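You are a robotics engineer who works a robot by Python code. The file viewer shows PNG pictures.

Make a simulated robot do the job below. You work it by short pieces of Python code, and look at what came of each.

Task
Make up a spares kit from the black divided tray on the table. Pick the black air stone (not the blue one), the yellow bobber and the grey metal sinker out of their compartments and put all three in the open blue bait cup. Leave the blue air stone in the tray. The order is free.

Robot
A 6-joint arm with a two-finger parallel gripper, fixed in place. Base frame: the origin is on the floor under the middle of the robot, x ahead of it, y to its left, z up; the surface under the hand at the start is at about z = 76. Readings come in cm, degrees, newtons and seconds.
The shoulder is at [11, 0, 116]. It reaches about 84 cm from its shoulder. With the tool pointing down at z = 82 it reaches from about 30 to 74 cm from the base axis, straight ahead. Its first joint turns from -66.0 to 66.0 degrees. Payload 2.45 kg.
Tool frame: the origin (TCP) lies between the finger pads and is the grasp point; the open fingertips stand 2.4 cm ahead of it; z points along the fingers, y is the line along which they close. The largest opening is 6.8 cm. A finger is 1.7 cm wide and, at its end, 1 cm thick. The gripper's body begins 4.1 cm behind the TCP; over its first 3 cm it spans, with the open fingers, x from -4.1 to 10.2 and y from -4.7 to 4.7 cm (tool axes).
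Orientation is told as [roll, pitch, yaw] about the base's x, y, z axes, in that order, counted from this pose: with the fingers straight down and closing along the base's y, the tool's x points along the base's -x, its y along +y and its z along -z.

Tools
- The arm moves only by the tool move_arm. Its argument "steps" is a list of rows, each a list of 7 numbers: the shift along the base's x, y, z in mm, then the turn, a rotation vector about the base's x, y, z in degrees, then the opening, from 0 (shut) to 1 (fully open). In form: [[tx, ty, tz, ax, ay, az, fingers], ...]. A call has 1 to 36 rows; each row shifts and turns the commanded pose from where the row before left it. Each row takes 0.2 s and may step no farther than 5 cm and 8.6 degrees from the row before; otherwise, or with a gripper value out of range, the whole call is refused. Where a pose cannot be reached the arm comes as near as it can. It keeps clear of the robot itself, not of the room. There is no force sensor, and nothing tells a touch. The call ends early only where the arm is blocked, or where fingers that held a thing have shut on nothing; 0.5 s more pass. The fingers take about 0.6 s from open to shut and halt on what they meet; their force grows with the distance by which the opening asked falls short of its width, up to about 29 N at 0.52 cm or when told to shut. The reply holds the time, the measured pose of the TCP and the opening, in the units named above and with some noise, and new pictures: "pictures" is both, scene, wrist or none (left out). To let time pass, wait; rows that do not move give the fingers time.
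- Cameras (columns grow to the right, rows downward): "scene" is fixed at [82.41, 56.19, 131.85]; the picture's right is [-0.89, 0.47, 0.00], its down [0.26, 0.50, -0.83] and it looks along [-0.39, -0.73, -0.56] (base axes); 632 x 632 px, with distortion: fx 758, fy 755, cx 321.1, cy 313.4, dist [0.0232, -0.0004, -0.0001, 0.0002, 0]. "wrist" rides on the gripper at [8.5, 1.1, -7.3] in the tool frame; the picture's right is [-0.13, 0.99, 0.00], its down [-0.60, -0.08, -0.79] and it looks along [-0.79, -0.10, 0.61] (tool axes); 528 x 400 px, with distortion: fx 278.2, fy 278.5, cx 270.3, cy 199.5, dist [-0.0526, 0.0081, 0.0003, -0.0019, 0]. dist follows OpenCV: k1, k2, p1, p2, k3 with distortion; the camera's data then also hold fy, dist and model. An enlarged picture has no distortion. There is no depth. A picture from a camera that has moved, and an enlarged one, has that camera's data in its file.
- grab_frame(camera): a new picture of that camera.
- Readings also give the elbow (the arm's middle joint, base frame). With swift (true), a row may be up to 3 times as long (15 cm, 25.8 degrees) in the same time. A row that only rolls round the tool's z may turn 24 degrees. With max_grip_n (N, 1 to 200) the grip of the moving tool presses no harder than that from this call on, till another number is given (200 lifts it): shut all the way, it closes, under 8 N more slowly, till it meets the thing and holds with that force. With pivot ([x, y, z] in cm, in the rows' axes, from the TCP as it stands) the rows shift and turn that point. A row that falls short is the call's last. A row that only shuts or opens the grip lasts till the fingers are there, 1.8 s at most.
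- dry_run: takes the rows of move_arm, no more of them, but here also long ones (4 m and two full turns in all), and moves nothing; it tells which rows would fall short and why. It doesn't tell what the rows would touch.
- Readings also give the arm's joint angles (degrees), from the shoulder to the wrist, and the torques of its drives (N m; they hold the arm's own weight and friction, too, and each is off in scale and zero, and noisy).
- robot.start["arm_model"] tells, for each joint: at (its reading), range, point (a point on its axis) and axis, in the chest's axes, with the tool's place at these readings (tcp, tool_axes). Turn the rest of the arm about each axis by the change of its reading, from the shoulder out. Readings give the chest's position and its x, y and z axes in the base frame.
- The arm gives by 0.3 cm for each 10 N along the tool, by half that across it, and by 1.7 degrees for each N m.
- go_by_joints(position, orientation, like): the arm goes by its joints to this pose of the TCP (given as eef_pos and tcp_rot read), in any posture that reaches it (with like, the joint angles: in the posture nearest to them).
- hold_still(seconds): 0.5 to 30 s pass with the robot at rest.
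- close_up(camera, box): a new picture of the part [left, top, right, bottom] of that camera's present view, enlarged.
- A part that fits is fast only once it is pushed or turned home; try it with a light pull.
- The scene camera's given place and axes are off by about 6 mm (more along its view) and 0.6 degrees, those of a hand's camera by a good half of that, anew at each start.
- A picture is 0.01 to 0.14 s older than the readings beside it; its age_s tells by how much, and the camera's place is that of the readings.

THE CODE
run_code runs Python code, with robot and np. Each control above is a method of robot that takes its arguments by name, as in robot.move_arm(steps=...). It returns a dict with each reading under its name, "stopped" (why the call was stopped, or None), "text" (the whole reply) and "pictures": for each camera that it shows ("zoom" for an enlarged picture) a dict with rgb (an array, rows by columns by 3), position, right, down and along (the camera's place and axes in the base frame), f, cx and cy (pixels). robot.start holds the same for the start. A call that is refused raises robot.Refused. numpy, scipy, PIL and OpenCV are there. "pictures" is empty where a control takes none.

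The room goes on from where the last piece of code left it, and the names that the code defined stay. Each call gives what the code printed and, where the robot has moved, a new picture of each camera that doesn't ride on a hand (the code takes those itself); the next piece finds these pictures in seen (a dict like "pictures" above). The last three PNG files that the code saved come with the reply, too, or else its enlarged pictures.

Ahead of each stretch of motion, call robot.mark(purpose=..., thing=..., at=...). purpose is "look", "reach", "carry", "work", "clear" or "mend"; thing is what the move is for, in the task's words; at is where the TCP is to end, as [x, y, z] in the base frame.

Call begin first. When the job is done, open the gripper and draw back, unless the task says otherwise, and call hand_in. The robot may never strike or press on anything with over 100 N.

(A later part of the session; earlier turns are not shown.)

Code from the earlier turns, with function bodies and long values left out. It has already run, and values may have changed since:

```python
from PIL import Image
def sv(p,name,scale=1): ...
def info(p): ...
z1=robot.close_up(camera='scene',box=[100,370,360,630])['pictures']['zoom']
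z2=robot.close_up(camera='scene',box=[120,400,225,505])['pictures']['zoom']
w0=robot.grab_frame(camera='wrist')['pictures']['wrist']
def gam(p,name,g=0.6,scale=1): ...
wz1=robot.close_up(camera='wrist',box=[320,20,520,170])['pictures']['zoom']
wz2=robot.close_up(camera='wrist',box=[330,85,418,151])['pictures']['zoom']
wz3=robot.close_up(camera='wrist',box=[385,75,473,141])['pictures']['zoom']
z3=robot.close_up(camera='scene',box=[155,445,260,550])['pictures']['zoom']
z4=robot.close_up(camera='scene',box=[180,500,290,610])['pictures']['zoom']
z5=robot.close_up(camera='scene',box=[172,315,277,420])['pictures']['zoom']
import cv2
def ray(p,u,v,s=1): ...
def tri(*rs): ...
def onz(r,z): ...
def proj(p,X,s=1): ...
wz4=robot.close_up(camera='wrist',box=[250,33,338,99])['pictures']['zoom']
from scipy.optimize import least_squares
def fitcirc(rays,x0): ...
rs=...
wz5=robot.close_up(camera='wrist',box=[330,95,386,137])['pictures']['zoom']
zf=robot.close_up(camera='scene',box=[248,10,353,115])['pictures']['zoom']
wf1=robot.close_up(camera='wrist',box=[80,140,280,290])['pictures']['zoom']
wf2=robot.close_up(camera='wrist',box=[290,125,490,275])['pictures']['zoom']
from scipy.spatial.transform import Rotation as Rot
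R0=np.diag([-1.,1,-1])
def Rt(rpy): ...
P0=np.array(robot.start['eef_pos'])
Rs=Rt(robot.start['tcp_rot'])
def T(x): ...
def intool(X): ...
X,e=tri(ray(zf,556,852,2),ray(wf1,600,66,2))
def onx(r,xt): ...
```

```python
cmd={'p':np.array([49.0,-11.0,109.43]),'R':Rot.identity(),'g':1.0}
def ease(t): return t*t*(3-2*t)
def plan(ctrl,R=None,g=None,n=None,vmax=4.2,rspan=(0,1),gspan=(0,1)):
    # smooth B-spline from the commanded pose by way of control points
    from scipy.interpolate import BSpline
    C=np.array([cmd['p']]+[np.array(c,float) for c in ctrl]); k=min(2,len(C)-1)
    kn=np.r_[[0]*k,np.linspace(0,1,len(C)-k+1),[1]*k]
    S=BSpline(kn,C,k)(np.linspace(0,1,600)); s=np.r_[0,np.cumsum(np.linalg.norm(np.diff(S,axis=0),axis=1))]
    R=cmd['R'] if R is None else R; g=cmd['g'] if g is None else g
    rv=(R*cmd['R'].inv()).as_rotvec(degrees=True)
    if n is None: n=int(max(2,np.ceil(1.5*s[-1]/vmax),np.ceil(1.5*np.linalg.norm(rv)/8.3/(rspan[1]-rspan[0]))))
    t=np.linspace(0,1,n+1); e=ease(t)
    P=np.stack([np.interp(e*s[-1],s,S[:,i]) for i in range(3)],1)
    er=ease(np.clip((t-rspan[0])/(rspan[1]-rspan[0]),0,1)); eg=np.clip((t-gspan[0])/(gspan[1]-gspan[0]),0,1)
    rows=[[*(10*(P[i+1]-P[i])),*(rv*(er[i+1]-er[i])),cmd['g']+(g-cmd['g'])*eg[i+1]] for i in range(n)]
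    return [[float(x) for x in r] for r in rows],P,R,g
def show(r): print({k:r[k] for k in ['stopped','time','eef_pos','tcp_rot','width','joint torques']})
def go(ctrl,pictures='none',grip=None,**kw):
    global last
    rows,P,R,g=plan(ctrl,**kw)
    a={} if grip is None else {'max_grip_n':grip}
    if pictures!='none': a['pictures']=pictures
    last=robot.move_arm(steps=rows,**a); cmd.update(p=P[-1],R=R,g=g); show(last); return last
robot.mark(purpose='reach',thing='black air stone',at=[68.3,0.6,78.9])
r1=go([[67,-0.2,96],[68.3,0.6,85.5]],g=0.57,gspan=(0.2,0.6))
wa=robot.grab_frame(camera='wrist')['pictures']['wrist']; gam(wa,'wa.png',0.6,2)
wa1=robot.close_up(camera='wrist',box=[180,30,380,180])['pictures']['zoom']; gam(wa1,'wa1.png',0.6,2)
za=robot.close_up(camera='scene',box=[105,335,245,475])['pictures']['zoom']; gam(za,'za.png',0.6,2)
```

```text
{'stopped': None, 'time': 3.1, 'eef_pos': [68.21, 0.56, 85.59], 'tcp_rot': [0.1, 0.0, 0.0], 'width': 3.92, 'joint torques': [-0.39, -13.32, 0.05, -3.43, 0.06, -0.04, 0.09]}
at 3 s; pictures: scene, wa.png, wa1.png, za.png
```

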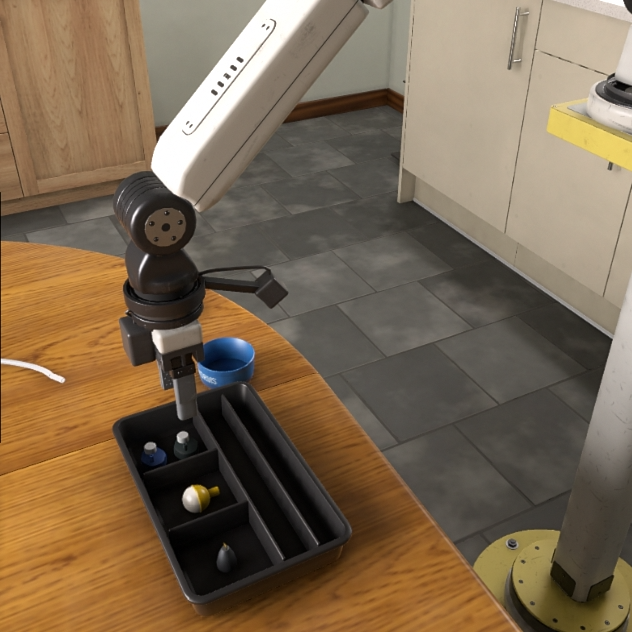

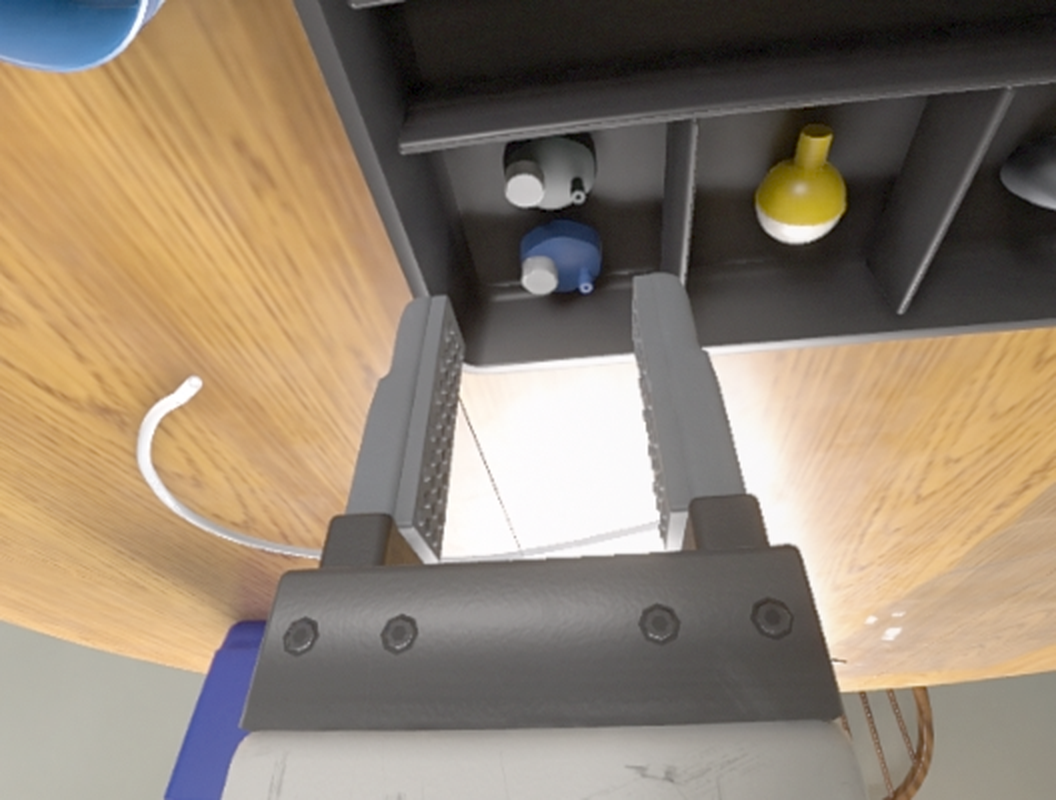

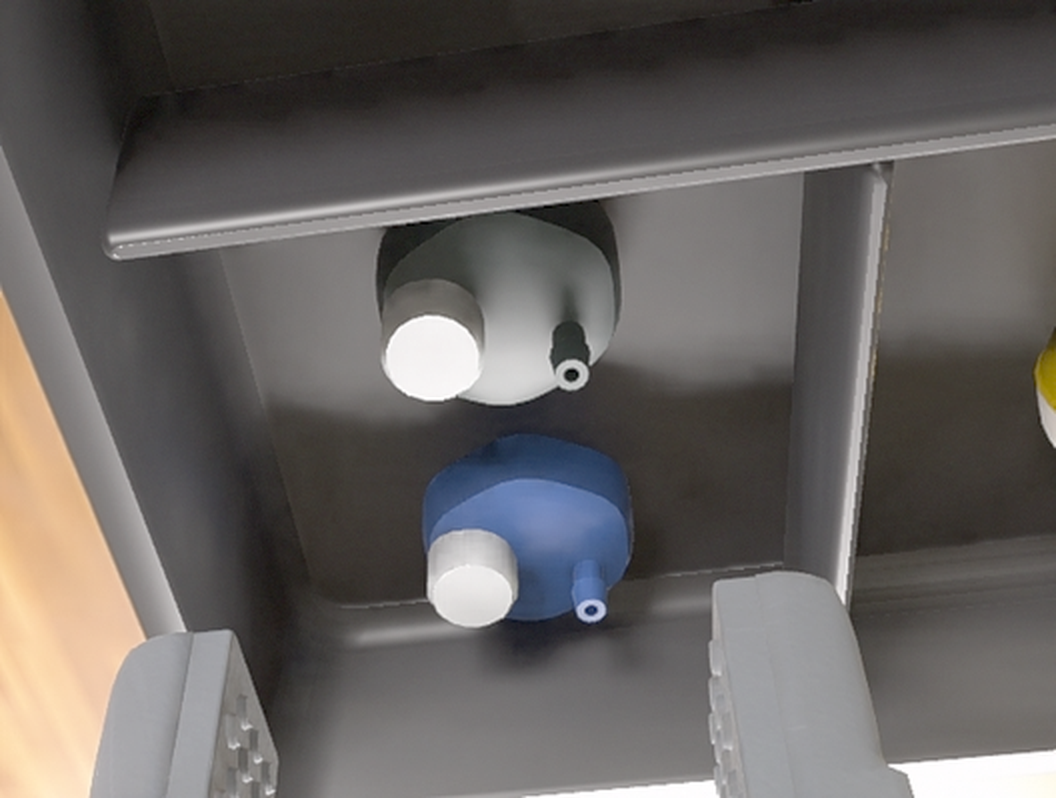

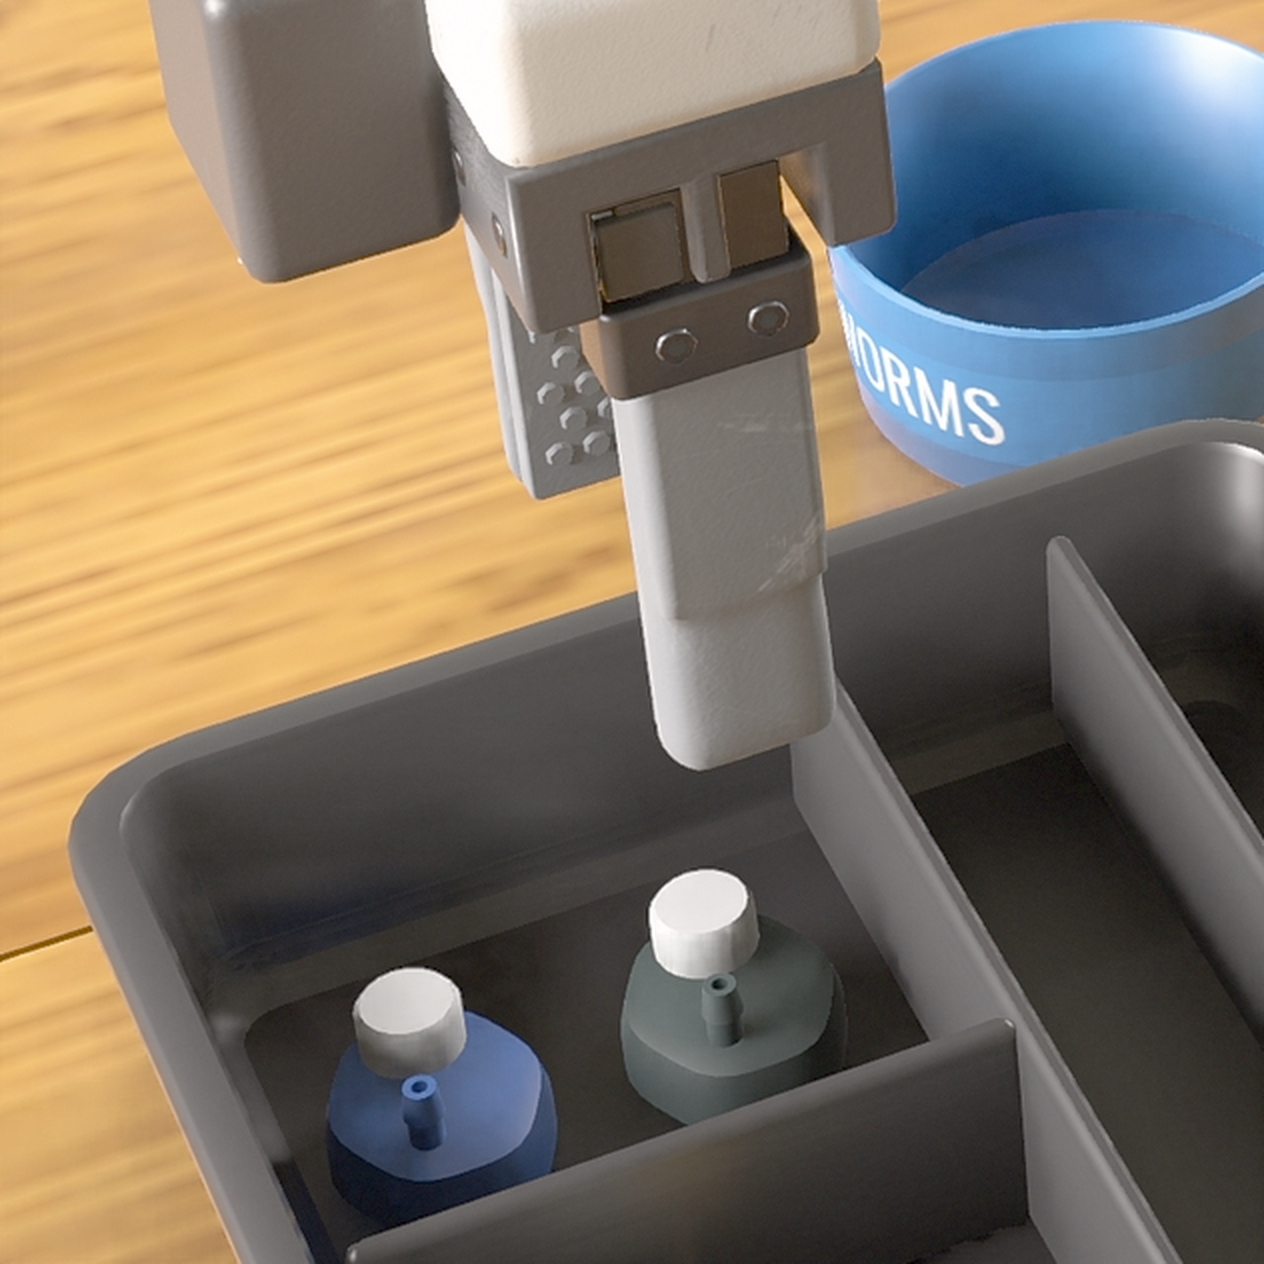

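```python
obs=[ # name, picture, u,v,scale, cam id (s or wrist pose index)
('bcap',z2,378,209,1,'s'),('bcap',wz2,283,331,2,0),('bcap',wa1,433,357,2,1),
('bnoz',z2,389.5,265,1,'s'),('bnoz',wz2,392,344,2,0),('bnoz',wa1,571,373,2,1),
('ucap',z2,181,276,1,'s'),('ucap',wz2,253,529,2,0),('ucap',wa1,472,595,2,1),
('unoz',z2,189,333,1,'s'),('unoz',wz2,360,541,2,0),('unoz',wa1,591,609,2,1),
('d1i',z2,583,291,1,'s'),('d1i',wz2,665,212,2,0),('d1i',wa1,882,172,2,1),
('l1-',z2,440,26,1,'s'),('l1-',wz2,102,264,2,0),('l1-',wa1,114,251,2,1),
('bob',z3,247,323,1,'s'),('bob',wz2,856,343,2,0),('bob',wa,800,201,2,1),
('bobtip',z3,381,273,1,'s'),('bobtip',wz2,893,208,2,0),('bobtip',wa,817,131,2,1),
('d2o',z3,89,510,1,'s'),('d2o',wz3,424,712,2,0),('d2o',wa,902,312,2,1),
('d2i',z3,555,332,1,'s'),('d2i',wz3,594,280,2,0),('d2i',wa,1010,90,2,1),
('d1o',z2,146,444,1,'s'),('d1o',wz2,565,644,2,0),
('sink',z4,260,275,1,'s'),('sink',wz3,772,465,2,0),
('l1+',z4,599,338,1,'s'),('l1+',wz1,843,388,2,0),
('l2+',z1,532,422,1,'s'),('l2+',wz1,902,284,2,0),
('l2-',z1,298,62,1,'s'),('l2-',wz1,99,379,2,0),
]
poses=[(P0,Rs,6.81),(np.array(r1['eef_pos']),Rt(r1['tcp_rot']),3.92)]
fobs=[ # pose, sx, sy, pic,u,v,scale,cam
(0,-1,-1,zf,384,881,2,'s'),(0,1,-1,zf,556,852,2,'s'),(0,-1,-1,wf1,661,190,2,0),(0,1,-1,wf1,600,66,2,0),(0,1,1,wf2,311,68,2,0),(0,-1,1,wf2,294,203,2,0),
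(1,-1,-1,za,536,501,2,'s'),(1,1,-1,wa1,232,629,2,1),(1,1,1,wa1,713,580,2,1)]
def corr(p,q):
    A=np.array([p['right'],p['down'],p['along']]).T
    B=A@Rot.from_rotvec(q[3:6],degrees=True).as_matrix()
    d=dict(p); d.update(position=np.array(p['position'])+A@q[:3],right=B[:,0],down=B[:,1],along=B[:,2]); return d
def BA(sigL):
    names=sorted({o[0] for o in obs})
    X0=np.array([tri(*[ray(o[1],o[2],o[3],o[4]) for o in obs if o[0]==n])[0] for n in names])
    npz=len(poses)
    def cam(p,c,x):
        if c=='s': return corr(p,x[:6])
        return corr(corr(p,x[6:12]),x[14+6*c:20+6*c])
    def f(x):
        X=x[14+6*npz:].reshape(-1,3); r=[]
        for n,p,u,v,s,c in obs:
            pc=cam(p,c,x); Y=X[names.index(n)]; dep=(Y-pc['position'])@pc['along']
            r+=list((proj(pc,Y,s)-[u,v])/s/p['f']*dep/0.03)
        for k,sx,sy,p,u,v,s,c in fobs:
            P,R,w=poses[k]; Y=P+R@np.array([sx*x[13],sy*w/2,x[12]]); pc=cam(p,c,x); dep=(Y-pc['position'])@pc['along']
            r+=list((proj(pc,Y,s)-[u,v])/s/p['f']*dep/0.05)
        r+=list(x[:6]/[.5,.5,.8,.5,.5,.5])+list(x[6:12]/[.3,.3,.4,.3,.3,.3])+[(x[12]-2.4)/sigL,(x[13]-.85)/.05]
        r+=list(x[14:14+6*npz]/np.tile([.04,.04,.04,.08,.08,.08],npz))
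        return np.array(r)
    s=least_squares(f,np.r_[np.zeros(12),2.4,.85,np.zeros(6*npz),X0.ravel()])
    cov=np.linalg.inv(s.jac.T@s.jac)
    print('cost',s.cost,'scene',s.x[:6],'wrist',s.x[6:12],'L,w',s.x[12:14],np.sqrt(cov[12,12]))
    pts=dict(zip(names,s.x[14+6*npz:].reshape(-1,3)))
    print({k:np.round(v,2).tolist() for k,v in pts.items()}); return s.x,pts
xb,pts=BA(0.05); xb2,pts2=BA(1.0)
```

```text
cost 21.06908627906543 scene [ 0.03  0.69  0.42  0.11  0.2  -0.21] wrist [-0.09 -0.44  0.24  0.26  0.17  0.07] L,w [2.38 0.83] 0.04932594086492748
{'bcap': [68.18, 0.08, 78.11], 'bnoz': [68.5, 1.57, 78.24], 'bob': [69.81, 8.24, 77.61], 'bobtip': [67.64, 8.21, 77.61], 'd1i': [66.21, 4.54, 79.2], 'd1o': [73.41, 4.54, 79.17], 'd2i': [66.21, 11.92, 79.18], 'd2o': [73.4, 11.91, 79.19], 'l1+': [65.97, 19.14, 79.16], 'l1-': [66.03, -2.66, 79.18], 'l2+': [62.78, 19.13, 79.26], 'l2-': [62.8, -2.66, 79.13], 'sink': [69.79, 15.63, 78.86], 'ucap': [71.59, 0.05, 78.07], 'unoz': [71.89, 1.57, 78.23]}
cost 18.67069298494419 scene [ 0.05  0.39  0.1   0.26  0.17 -0.18] wrist [-0.09  0.04 -0.12  0.24  0.17  0.04] L,w [1.76 0.83] 0.28857719760680556
{'bcap': [68.19, 0.08, 78.73], 'bnoz': [68.5, 1.56, 78.86], 'bob': [69.82, 8.23, 78.22], 'bobtip': [67.64, 8.2, 78.22], 'd1i': [66.22, 4.53, 79.81], 'd1o': [73.41, 4.53, 79.79], 'd2i': [66.22, 11.91, 79.78], 'd2o': [73.4, 11.91, 79.79], 'l1+': [65.99, 19.14, 79.75], 'l1-': [66.04, -2.66, 79.8], 'l2+': [62.79, 19.13, 79.85], 'l2-': [62.81, -2.67, 79.75], 'sink': [69.8, 15.63, 79.46], 'ucap': [71.59, 0.04, 78.69], 'unoz': [71.89, 1.56, 78.85]}
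at 3 s; pictures: none, as the robot has not moved
```

```python
def S(p): return corr(p,xb[:6])
def W(p,k=None):
    d=corr(p,xb[6:12])
    return d if k is None else corr(d,xb[14+6*k:20+6*k])
def ortho(p,c,z,half,name,g=0.6,N=900):
    # top view: up=+x, left=+y
    t=np.linspace(half,-half,N); Y,X=np.meshgrid(c[1]+t,c[0]+t)
    D=np.stack([X,Y,np.full_like(X,z)],-1).reshape(-1,3)
    uv=proj(p,D).reshape(2,N,N).astype(np.float32)
    im=cv2.remap((255*(p['rgb']/255.)**g).astype(np.uint8),uv[0],uv[1],cv2.INTER_CUBIC)
    for v in range(int(np.ceil(c[0]-half)),int(c[0]+half)+1):
        r=int(round((c[0]+half-v)/2/half*(N-1))); im[r:r+1,::3]=(0,255,0); cv2.putText(im,str(v),(2,r-2),0,.5,(255,0,0),1)
    for v in range(int(np.ceil(c[1]-half)),int(np.floor(c[1]+half))+1):
        r=int(round((c[1]+half-v)/2/half*(N-1))); im[::3,r:r+1]=(0,255,0); cv2.putText(im,str(v),(r+2,14),0,.5,(255,0,0),1)
    Image.fromarray(im).save(name)
print('nozzle base',tri(ray(S(z2),785,603,2),(pts['bnoz'],np.array([0,0,1.]))))
print('floor',tri(ray(S(z3),386,152),(pts['d1i']+[-.05,.12,0],np.array([0,0,1.]))), tri(ray(W(wa1,1),783,562,2),ray(W(wz2,0),506,505,2)))
rs=[ray(W(wz4,0),u,v,2) for u,v in [(231,465),(490,724),(788,435),(520,183)]]+[ray(S(z5),u,v) for u,v in [(144,250),(335,133),(495,228),(305,346)]]+[ray(W(wa,1),u,v,2) for u,v in [(58,71),(125,45)]]
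print('cup rim',fitcirc(rs,[60,-10,80,3.5]))
rs=[ray(W(wz4,0),u,v,2) for u,v in [(268,400),(340,530),(480,578),(620,537),(705,435),(730,330)]]+[ray(S(z5),u,v) for u,v in [(205,308),(260,272),(335,259),(400,267),(448,288)]]
print('cup floor',fitcirc(rs,[60,-10,76,3.5]))
ortho(W(wa1,1),[69.5,.8],77.2,4.5,'o1.png')
ortho(S(z2),[69.5,.8],77.2,4.5,'o2.png')
ortho(W(wz4,0),[59.85,-9.3],79.1,4.5,'o3.png')
```

```text
nozzle base (array([68.52,  1.56, 77.44]), [0.02, 0.02])
floor (array([66.2 ,  4.65, 76.32]), [0.04, 0.04]) (array([73.25,  4.36, 76.08]), [0.0, 0.0])
cup rim (array([59.83, -9.26, 79.08,  3.28]), np.float64(0.03831116770963883))
cup floor (array([59.84, -9.27, 76.36,  2.85]), np.float64(0.05541649344775346))
at 3 s; pictures: o1.png, o2.png, o3.png
```

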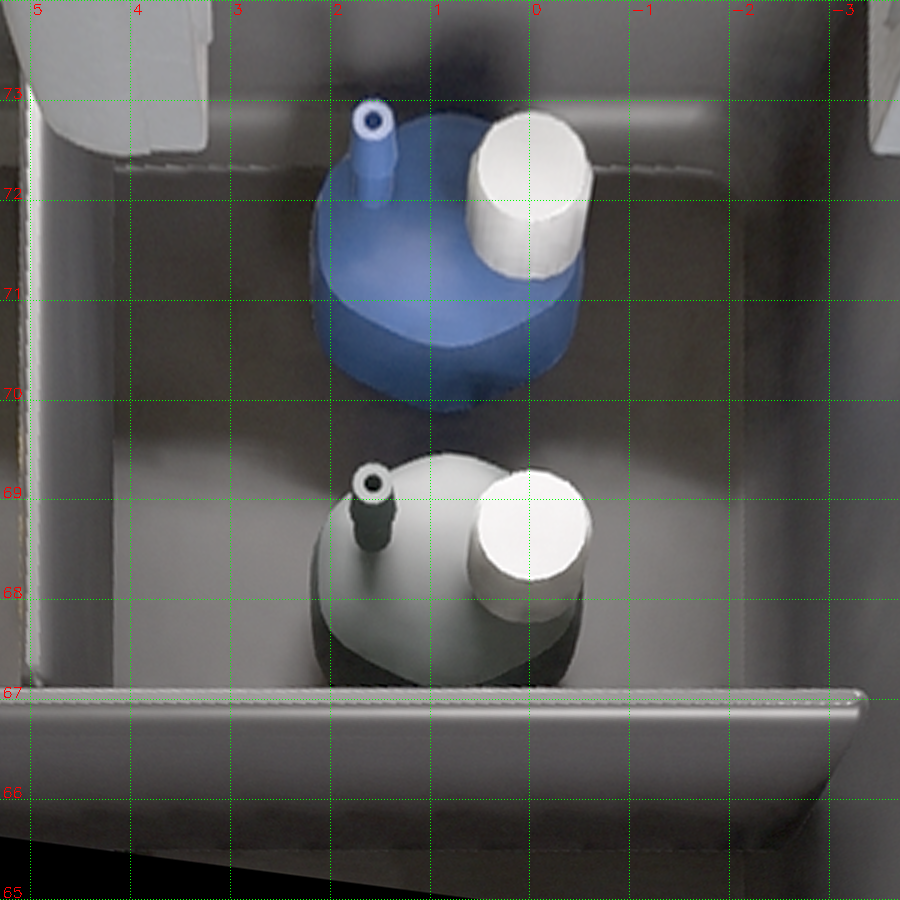

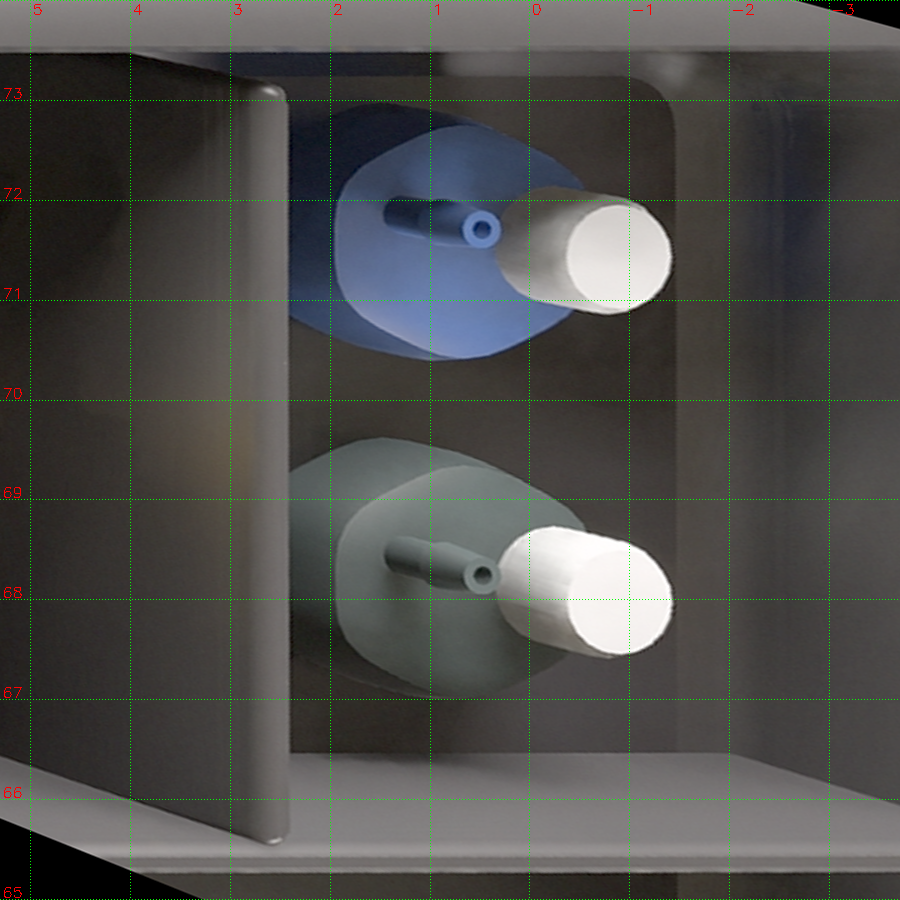

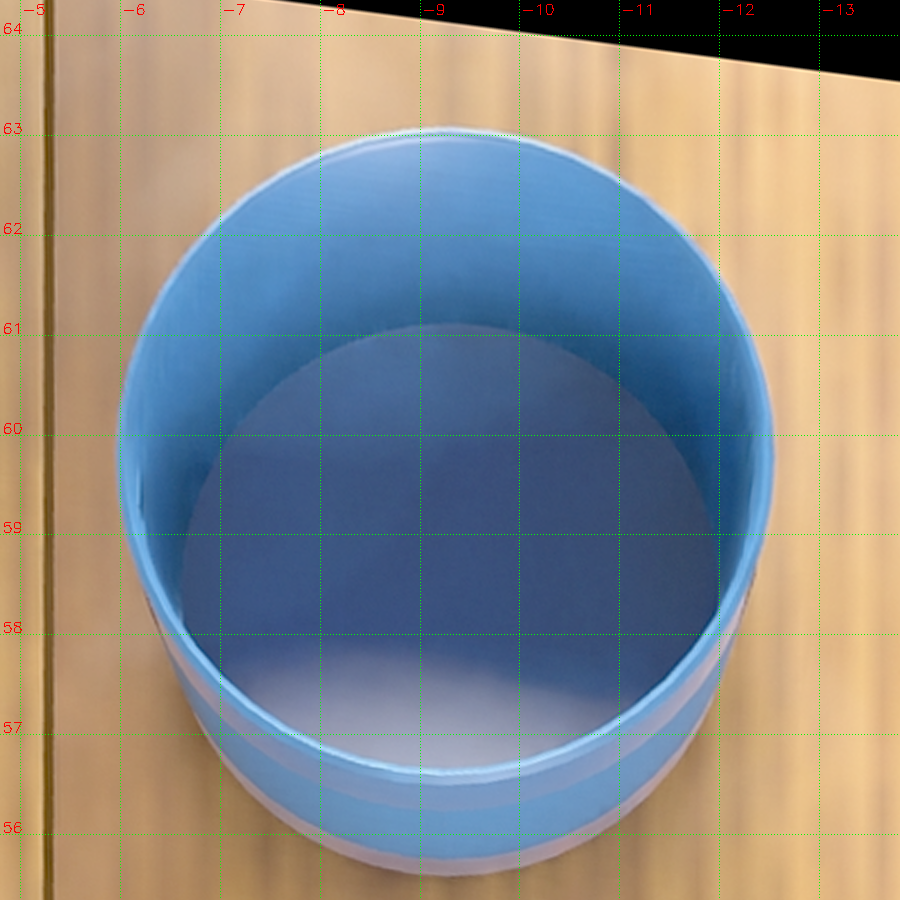

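```python
robot.mark(purpose='reach',thing='black air stone',at=[68.6,0.83,78.95])
r2=go([[68.62,0.86,83.5],[68.62,0.86,78.92]],g=0.52,n=5,gspan=(0,0.2),grip=12)
def pics(sbox,wbox=[170,70,370,220]):
    w=robot.close_up(camera='wrist',box=wbox)['pictures']['zoom']; gam(w,'w.png',0.6,2)
    s=robot.close_up(camera='scene',box=sbox)['pictures']['zoom']; gam(s,'s.png',0.6,1.5)
    return w,s
wb,zb=pics([120,385,240,505])
```

```text
{'stopped': None, 'time': 4.6, 'eef_pos': [68.43, 1.08, 78.9], 'tcp_rot': [0.1, 0.0, 0.0], 'width': 3.5, 'joint torques': [-0.04, -12.63, 0.07, -3.82, 0.06, 0.0, 0.07]}
at 5 s; pictures: scene, w.png, s.png
```

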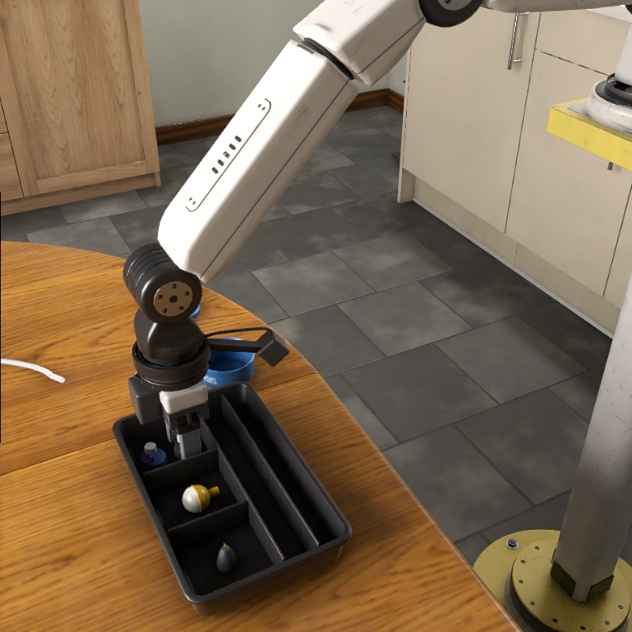

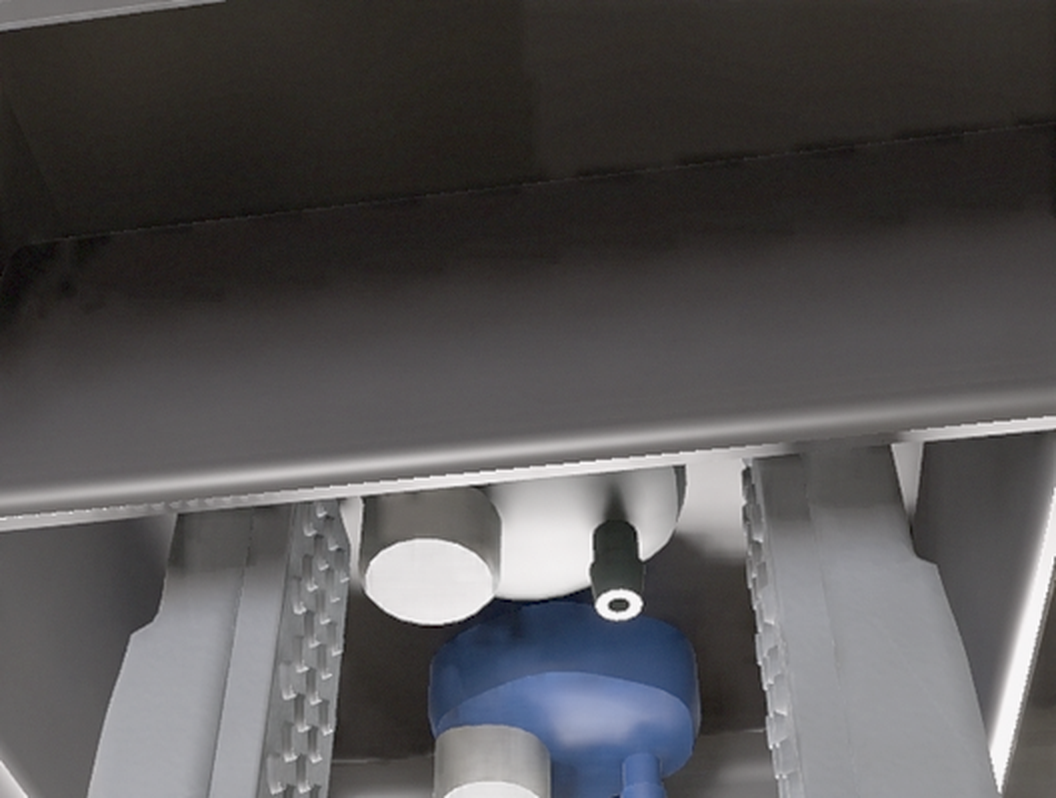

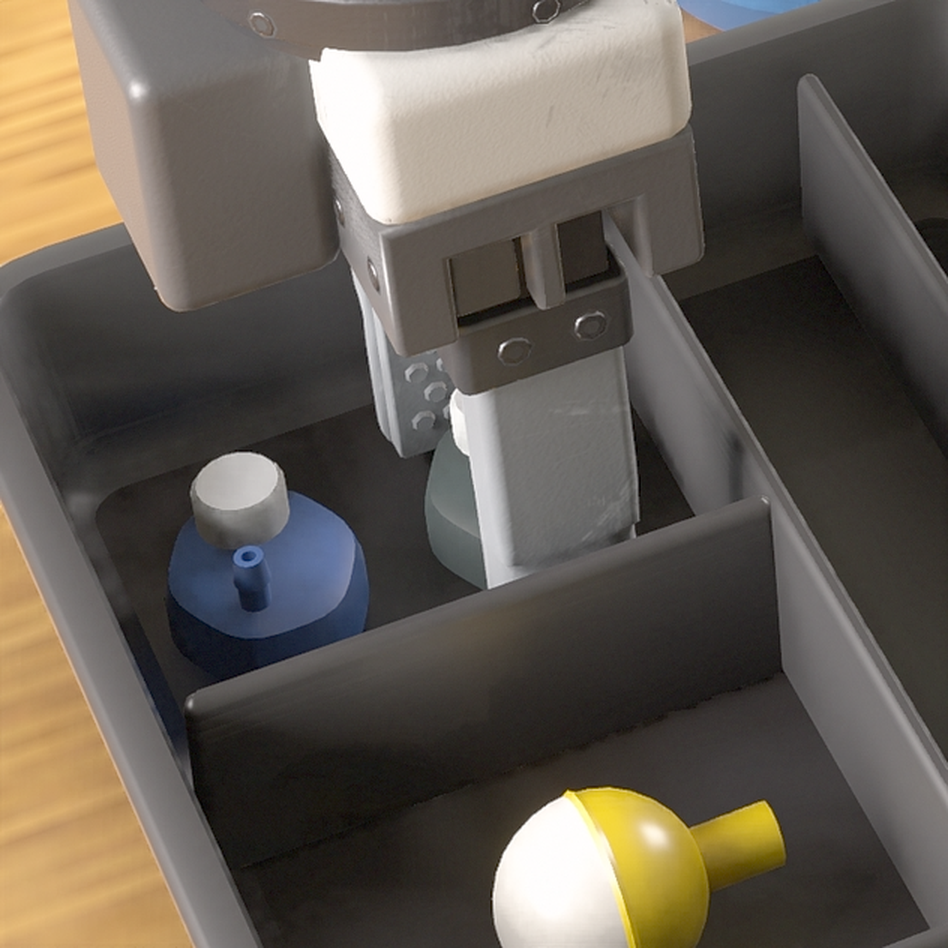

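```python
for i in range(4):
    r=robot.grab_frame(camera='wrist'); print({k:r.get(k) for k in ['time','eef_pos','width']}, r['pictures']['wrist']['position'])
def tcp_of(p):
    # TCP implied by a wrist picture's camera data
    A=np.array([p['right'],p['down'],p['along']]).T
    A0=np.array([w0['right'],w0['down'],w0['along']]).T
    return np.array(p['position'])+A@A0.T@(P0-w0['position'])
print(tcp_of(wa),tcp_of(wb))
for n,uv in [('bcap',(430,581)),('bnoz',(618,604))]:
    print(n,onz(ray(W(wb),*uv,2),pts[n][2]),pts[n])
print('finger corner',onz(ray(S(zb),401,458,1.5),78.9-2.38))
```

```text
{'time': None, 'eef_pos': None, 'width': None} [59.92  1.92 86.45]
{'time': None, 'eef_pos': None, 'width': None} [59.92  1.92 86.45]
{'time': None, 'eef_pos': None, 'width': None} [59.92  1.92 86.45]
{'time': None, 'eef_pos': None, 'width': None} [59.92  1.92 86.45]
[68.24  0.64 85.34] [68.55  0.87 78.96]
bcap [68.38 -0.02 78.11] [68.18  0.08 78.11]
bnoz [68.72  1.47 78.24] [68.5   1.57 78.24]
finger corner [69.27 -1.04 76.52]
at 5 s; pictures: none, as the robot has not moved
```

```python
def grip(g,**kw):
    global last
    last=robot.move_arm(steps=[[0,0,0,0,0,0,g]],**kw); cmd['g']=g; show(last); return last
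r3=grip(0,max_grip_n=12)
wc,zc=pics([120,385,240,505])
```

```text
{'stopped': None, 'time': 5.5, 'eef_pos': [68.43, 1.08, 78.89], 'tcp_rot': [0.1, 0.0, 0.0], 'width': 2.62, 'joint torques': [0.02, -13.08, 0.12, -3.48, 0.03, 0.02, 0.06]}
at 5 s; pictures: scene, w.png, s.png
```

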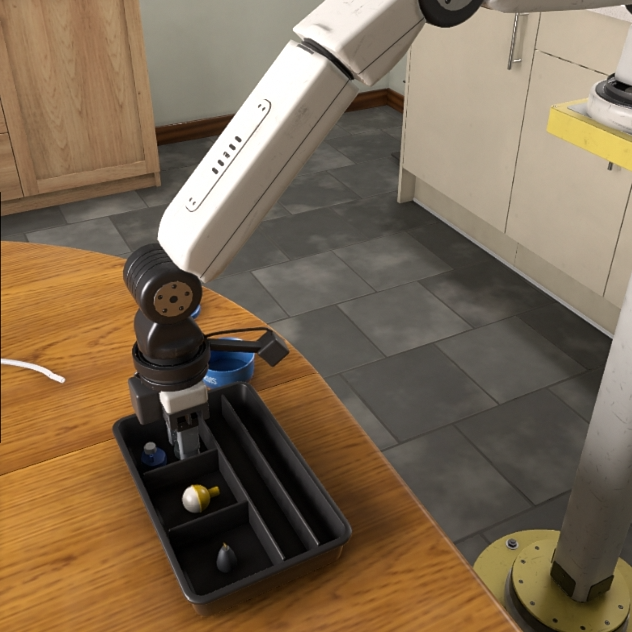

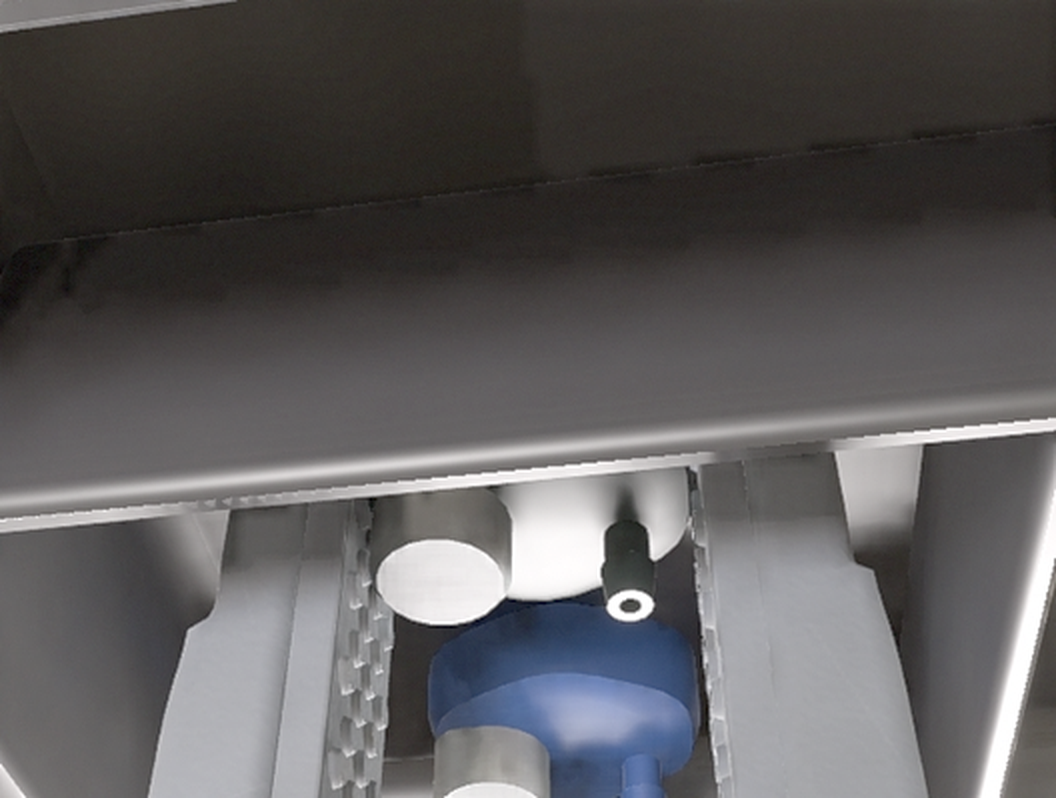

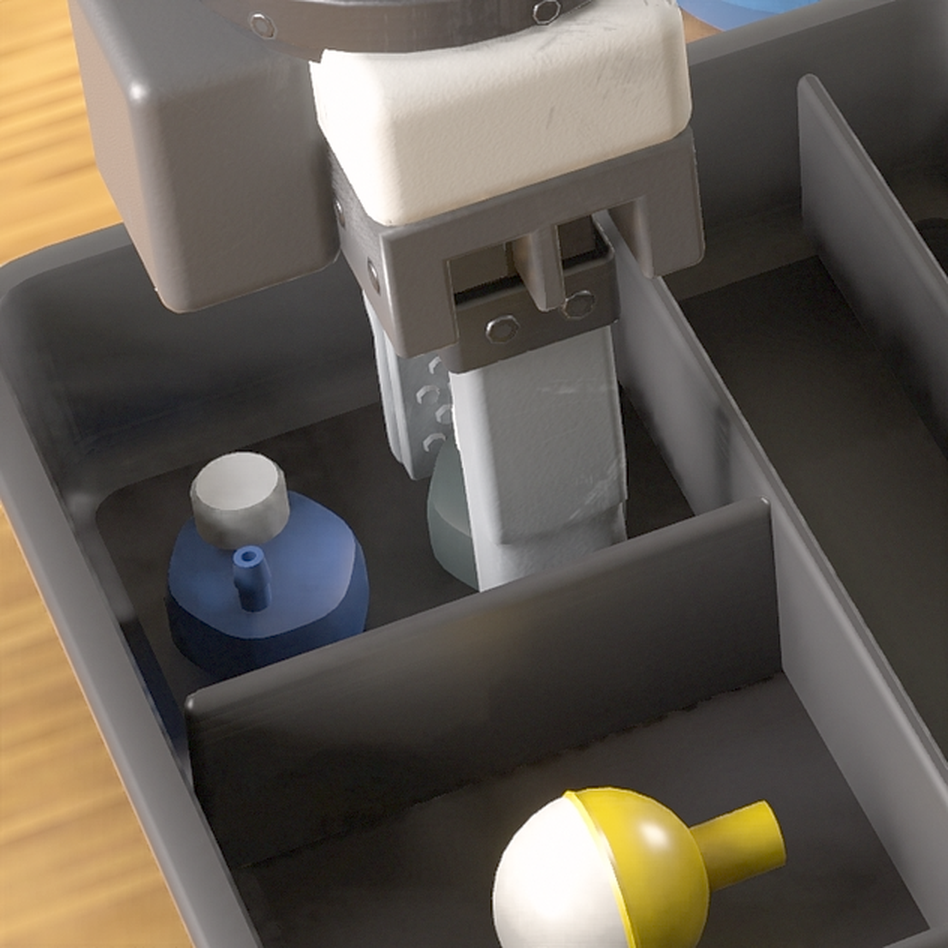

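```python
robot.mark(purpose='carry',thing='black air stone',at=[59.45,-9.31,79.1])
r4=go([[68.62,0.86,81.5],[68.62,0.86,86],[59.45,-9.31,86],[59.45,-9.31,82.4]],n=11)
wd,zd=pics([165,285,285,405],[150,50,410,245])
```

```text
{'stopped': 'stopped in row 7: the held thing left the tool; the commanded pose is now the measured one', 'time': 7.3, 'eef_pos': [63.4, -4.47, 85.91], 'tcp_rot': [0.0, -0.2, 0.1], 'width': 0.03, 'joint torques': [0.1, -12.04, 0.15, -3.17, -0.05, 0.05, 0.07]}
at 7 s; pictures: scene, w.png, s.png
```

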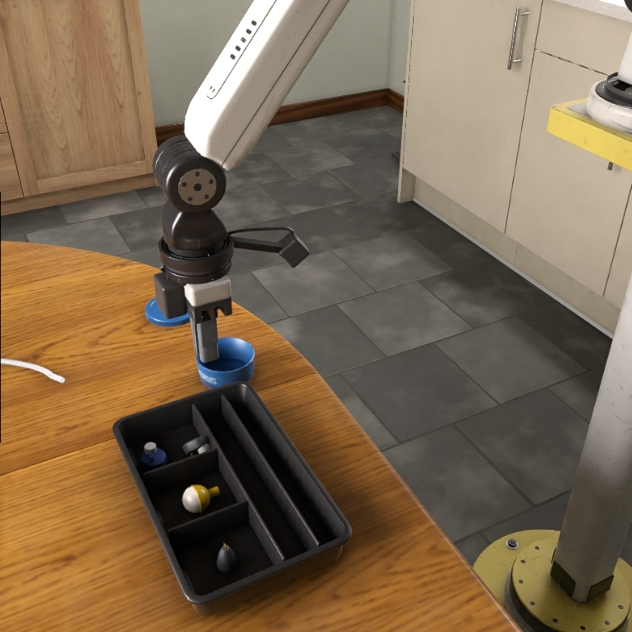

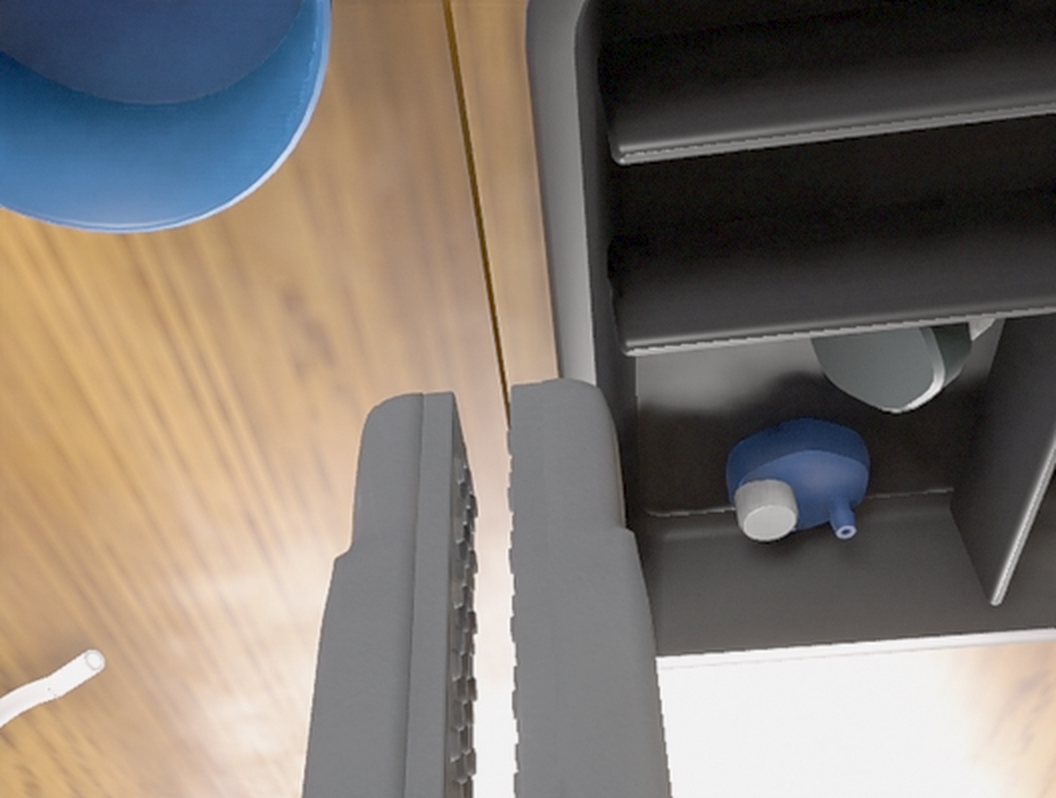

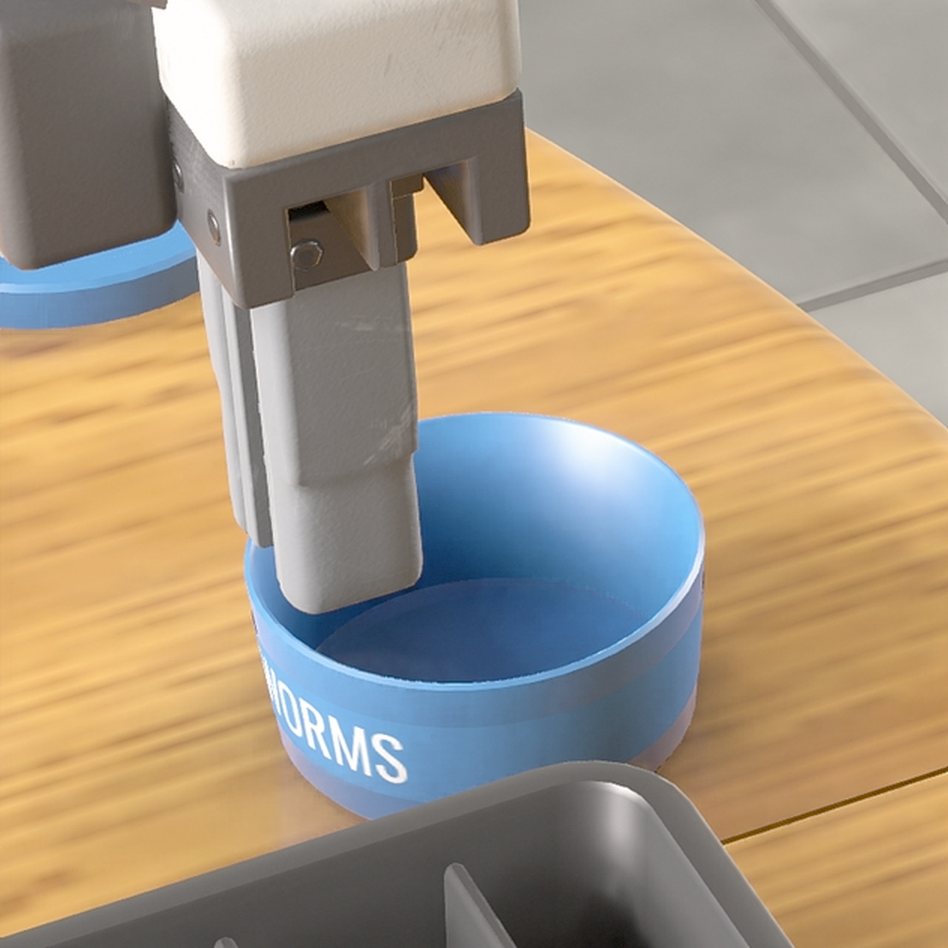

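```python
cmd.update(p=np.array(r4['eef_pos']),R=Rot.from_euler('xyz',r4['tcp_rot'],degrees=True),g=0)
print(r4['text']); print(tcp_of(wd))
ze=robot.close_up(camera='scene',box=[160,410,230,480])['pictures']['zoom']; gam(ze,'ze.png',0.55,1.5)
we=robot.close_up(camera='wrist',box=[315,105,415,180])['pictures']['zoom']; gam(we,'we.png',0.55,2)
zt=robot.close_up(camera='scene',box=[100,370,360,630])['pictures']['zoom']; gam(zt,'zt.png',0.7,1)
```

```text
time: 7.3
eef_pos: [63.4, -4.47, 85.91]
tcp_rot: [0.0, -0.2, 0.1]
width: 0.03
joint angles: [4.9, 61.2, 0.0, 80.6, -0.1, 38.0, -4.8]
joint torques: [0.1, -12.04, 0.15, -3.17, -0.05, 0.05, 0.07]
elbow: [40.3, -2.48, 128.78]
joints allow a turn about the tool's z of: [170.0, -160.0]
chest position: [11.07, -0.08, 116.06]
chest axes: [[1.0, 0.0, 0.0], [0.0, 1.0, 0.0], [0.0, 0.0, 1.0]]
stopped in row 7: the held thing left the tool; the commanded pose is now the measured one
[63.46 -4.42 85.83]
at 7 s; pictures: ze.png, we.png, zt.png
```

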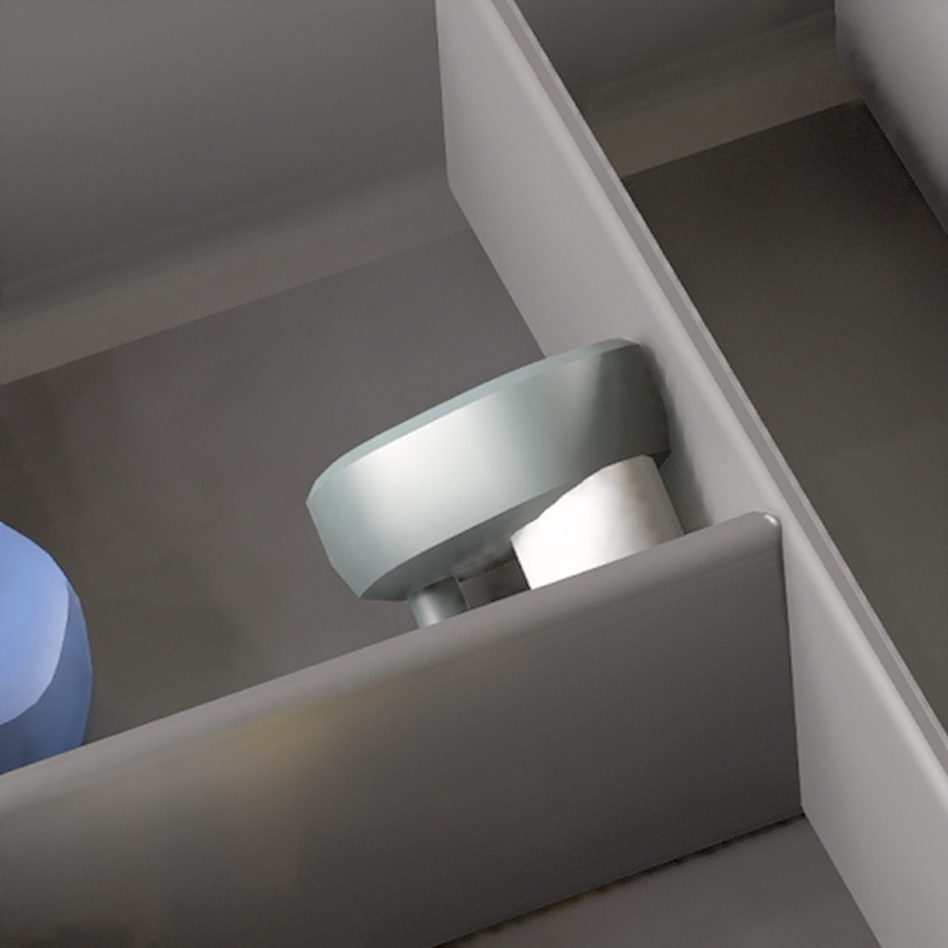

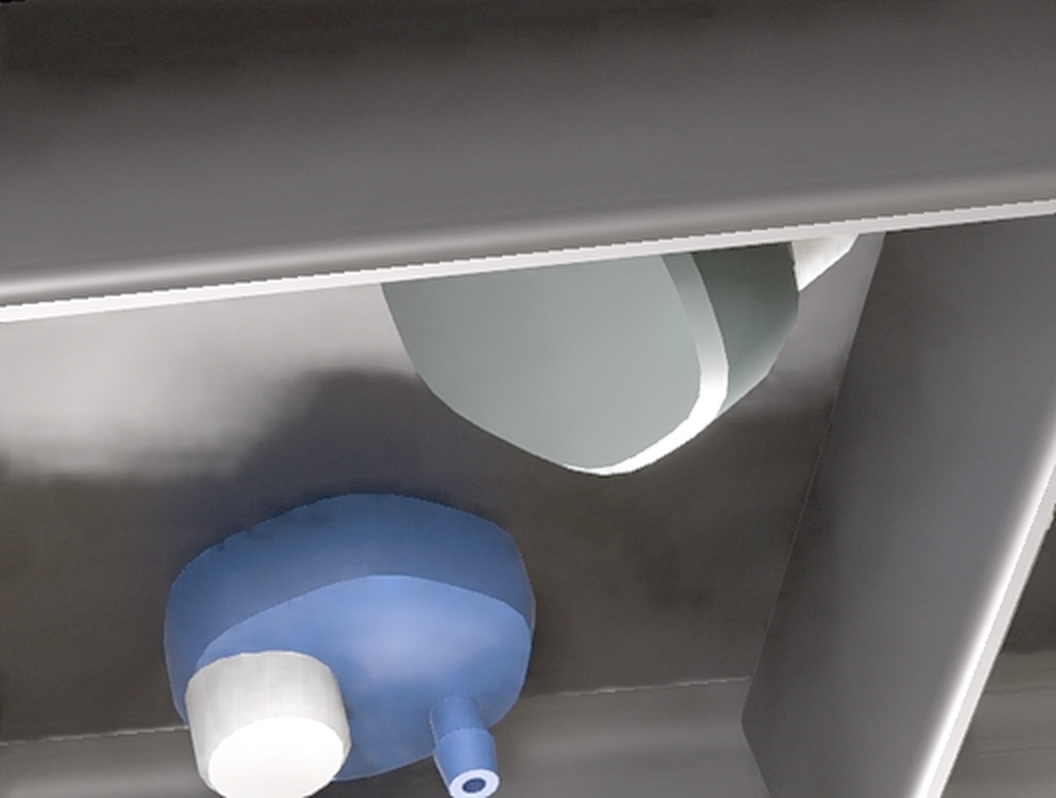

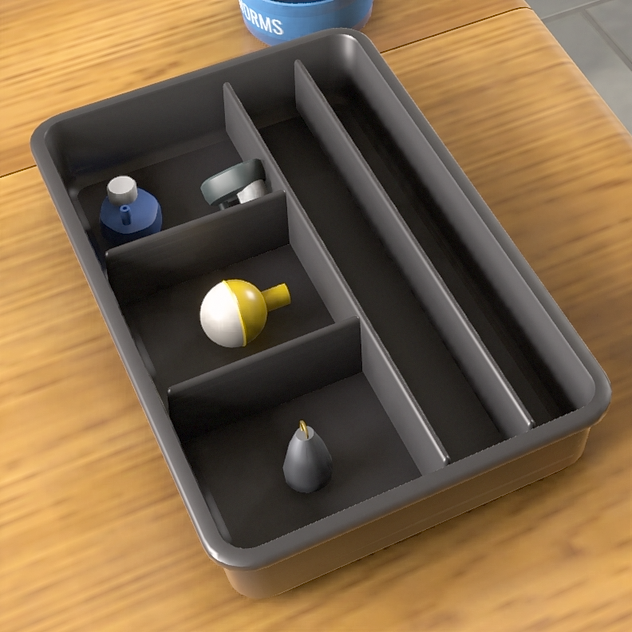

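```python
# refine the present wrist camera on known points
def pnp(p,ob,sig=(.15,.15)):
    def f(q):
        r=[]
        for pic,X,uv,s in ob:
            c=corr(W(pic),q); dep=(X-c['position'])@c['along']; r+=list((proj(c,X,s)-uv)/s/pic['f']*dep/0.03)
        return r+list(q[:3]/sig[0])+list(q[3:]/sig[1])
    s=least_squares(f,np.zeros(6)); print('pnp',s.x,s.cost); return s.x
qd=pnp(wd,[(wd,pts['ucap'],(768,522),2),(wd,pts['unoz'],(846,531),2),(wd,pts['d1o'],(996,601),2),(wd,pts['l1-'],(629,351),2),(wd,pts['l2-'],(621,159),2)])
cwe=corr(W(we),qd); cze=S(ze)
print('true tcp shift',cwe['position']-W(we)['position'])
C0=np.array([68.2,0.83,76.32]); dU=pts['ucap']-pts['bcap']; dU[2]=0
top=[(ray(S(z2),u,v,2),C0) for u,v in [(655,570),(660,598),(700,625),(740,643),(790,654),(850,640),(900,610),(925,570),(932,520),(920,488),(880,458),(835,440),(685,475),(665,505)]]+[(ray(W(wa1,1),u,v,2),C0) for u,v in [(385,300),(395,262),(440,232),(480,215),(520,212),(560,228),(600,250),(613,290),(612,335),(595,362),(550,390),(505,405),(470,400)]]
bot=[(ray(S(z2),u,v,2),C0) for u,v in [(652,640),(665,668),(700,693),(738,716),(945,590)]]+[(ray(W(wa1,1),u,v,2),C0+dU) for u,v in [(425,510),(432,480),(470,455),(520,434),(570,442),(615,462),(630,490)]]
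for nm,L,z in [('top',top,77.37),('bot',bot,76.45)]:
    out=[]
    for r,c in L:
        d=onz(r,z)-c; out.append((round(np.degrees(np.arctan2(d[1],d[0]))),round(float(np.hypot(d[0],d[1])),2)))
    print(nm,out)
```

```text
pnp [-0.05  0.04 -0.06 -0.03 -0.05  0.07] 1.0404498280197843
true tcp shift [-0.03 -0.05  0.07]
top [(-10, 1.17), (6, 1.23), (29, 1.19), (49, 1.24), (69, 1.34), (90, 1.32), (113, 1.28), (135, 1.18), (165, 1.13), (-174, 1.14), (-148, 1.14), (-125, 1.22), (-64, 1.3), (-48, 1.23), (-105, 1.29), (-125, 1.3), (-153, 1.15), (-176, 1.15), (163, 1.18), (140, 1.17), (117, 1.31), (95, 1.28), (71, 1.31), (54, 1.26), (25, 1.13), (-3, 1.16), (-25, 1.14)]
bot [(-17, 1.28), (0, 1.23), (21, 1.14), (43, 1.19), (170, 1.18), (-99, 1.35), (-120, 1.34), (-148, 1.16), (177, 1.21), (146, 1.22), (117, 1.39), (96, 1.43)]
at 7 s; pictures: none, as the robot has not moved
```

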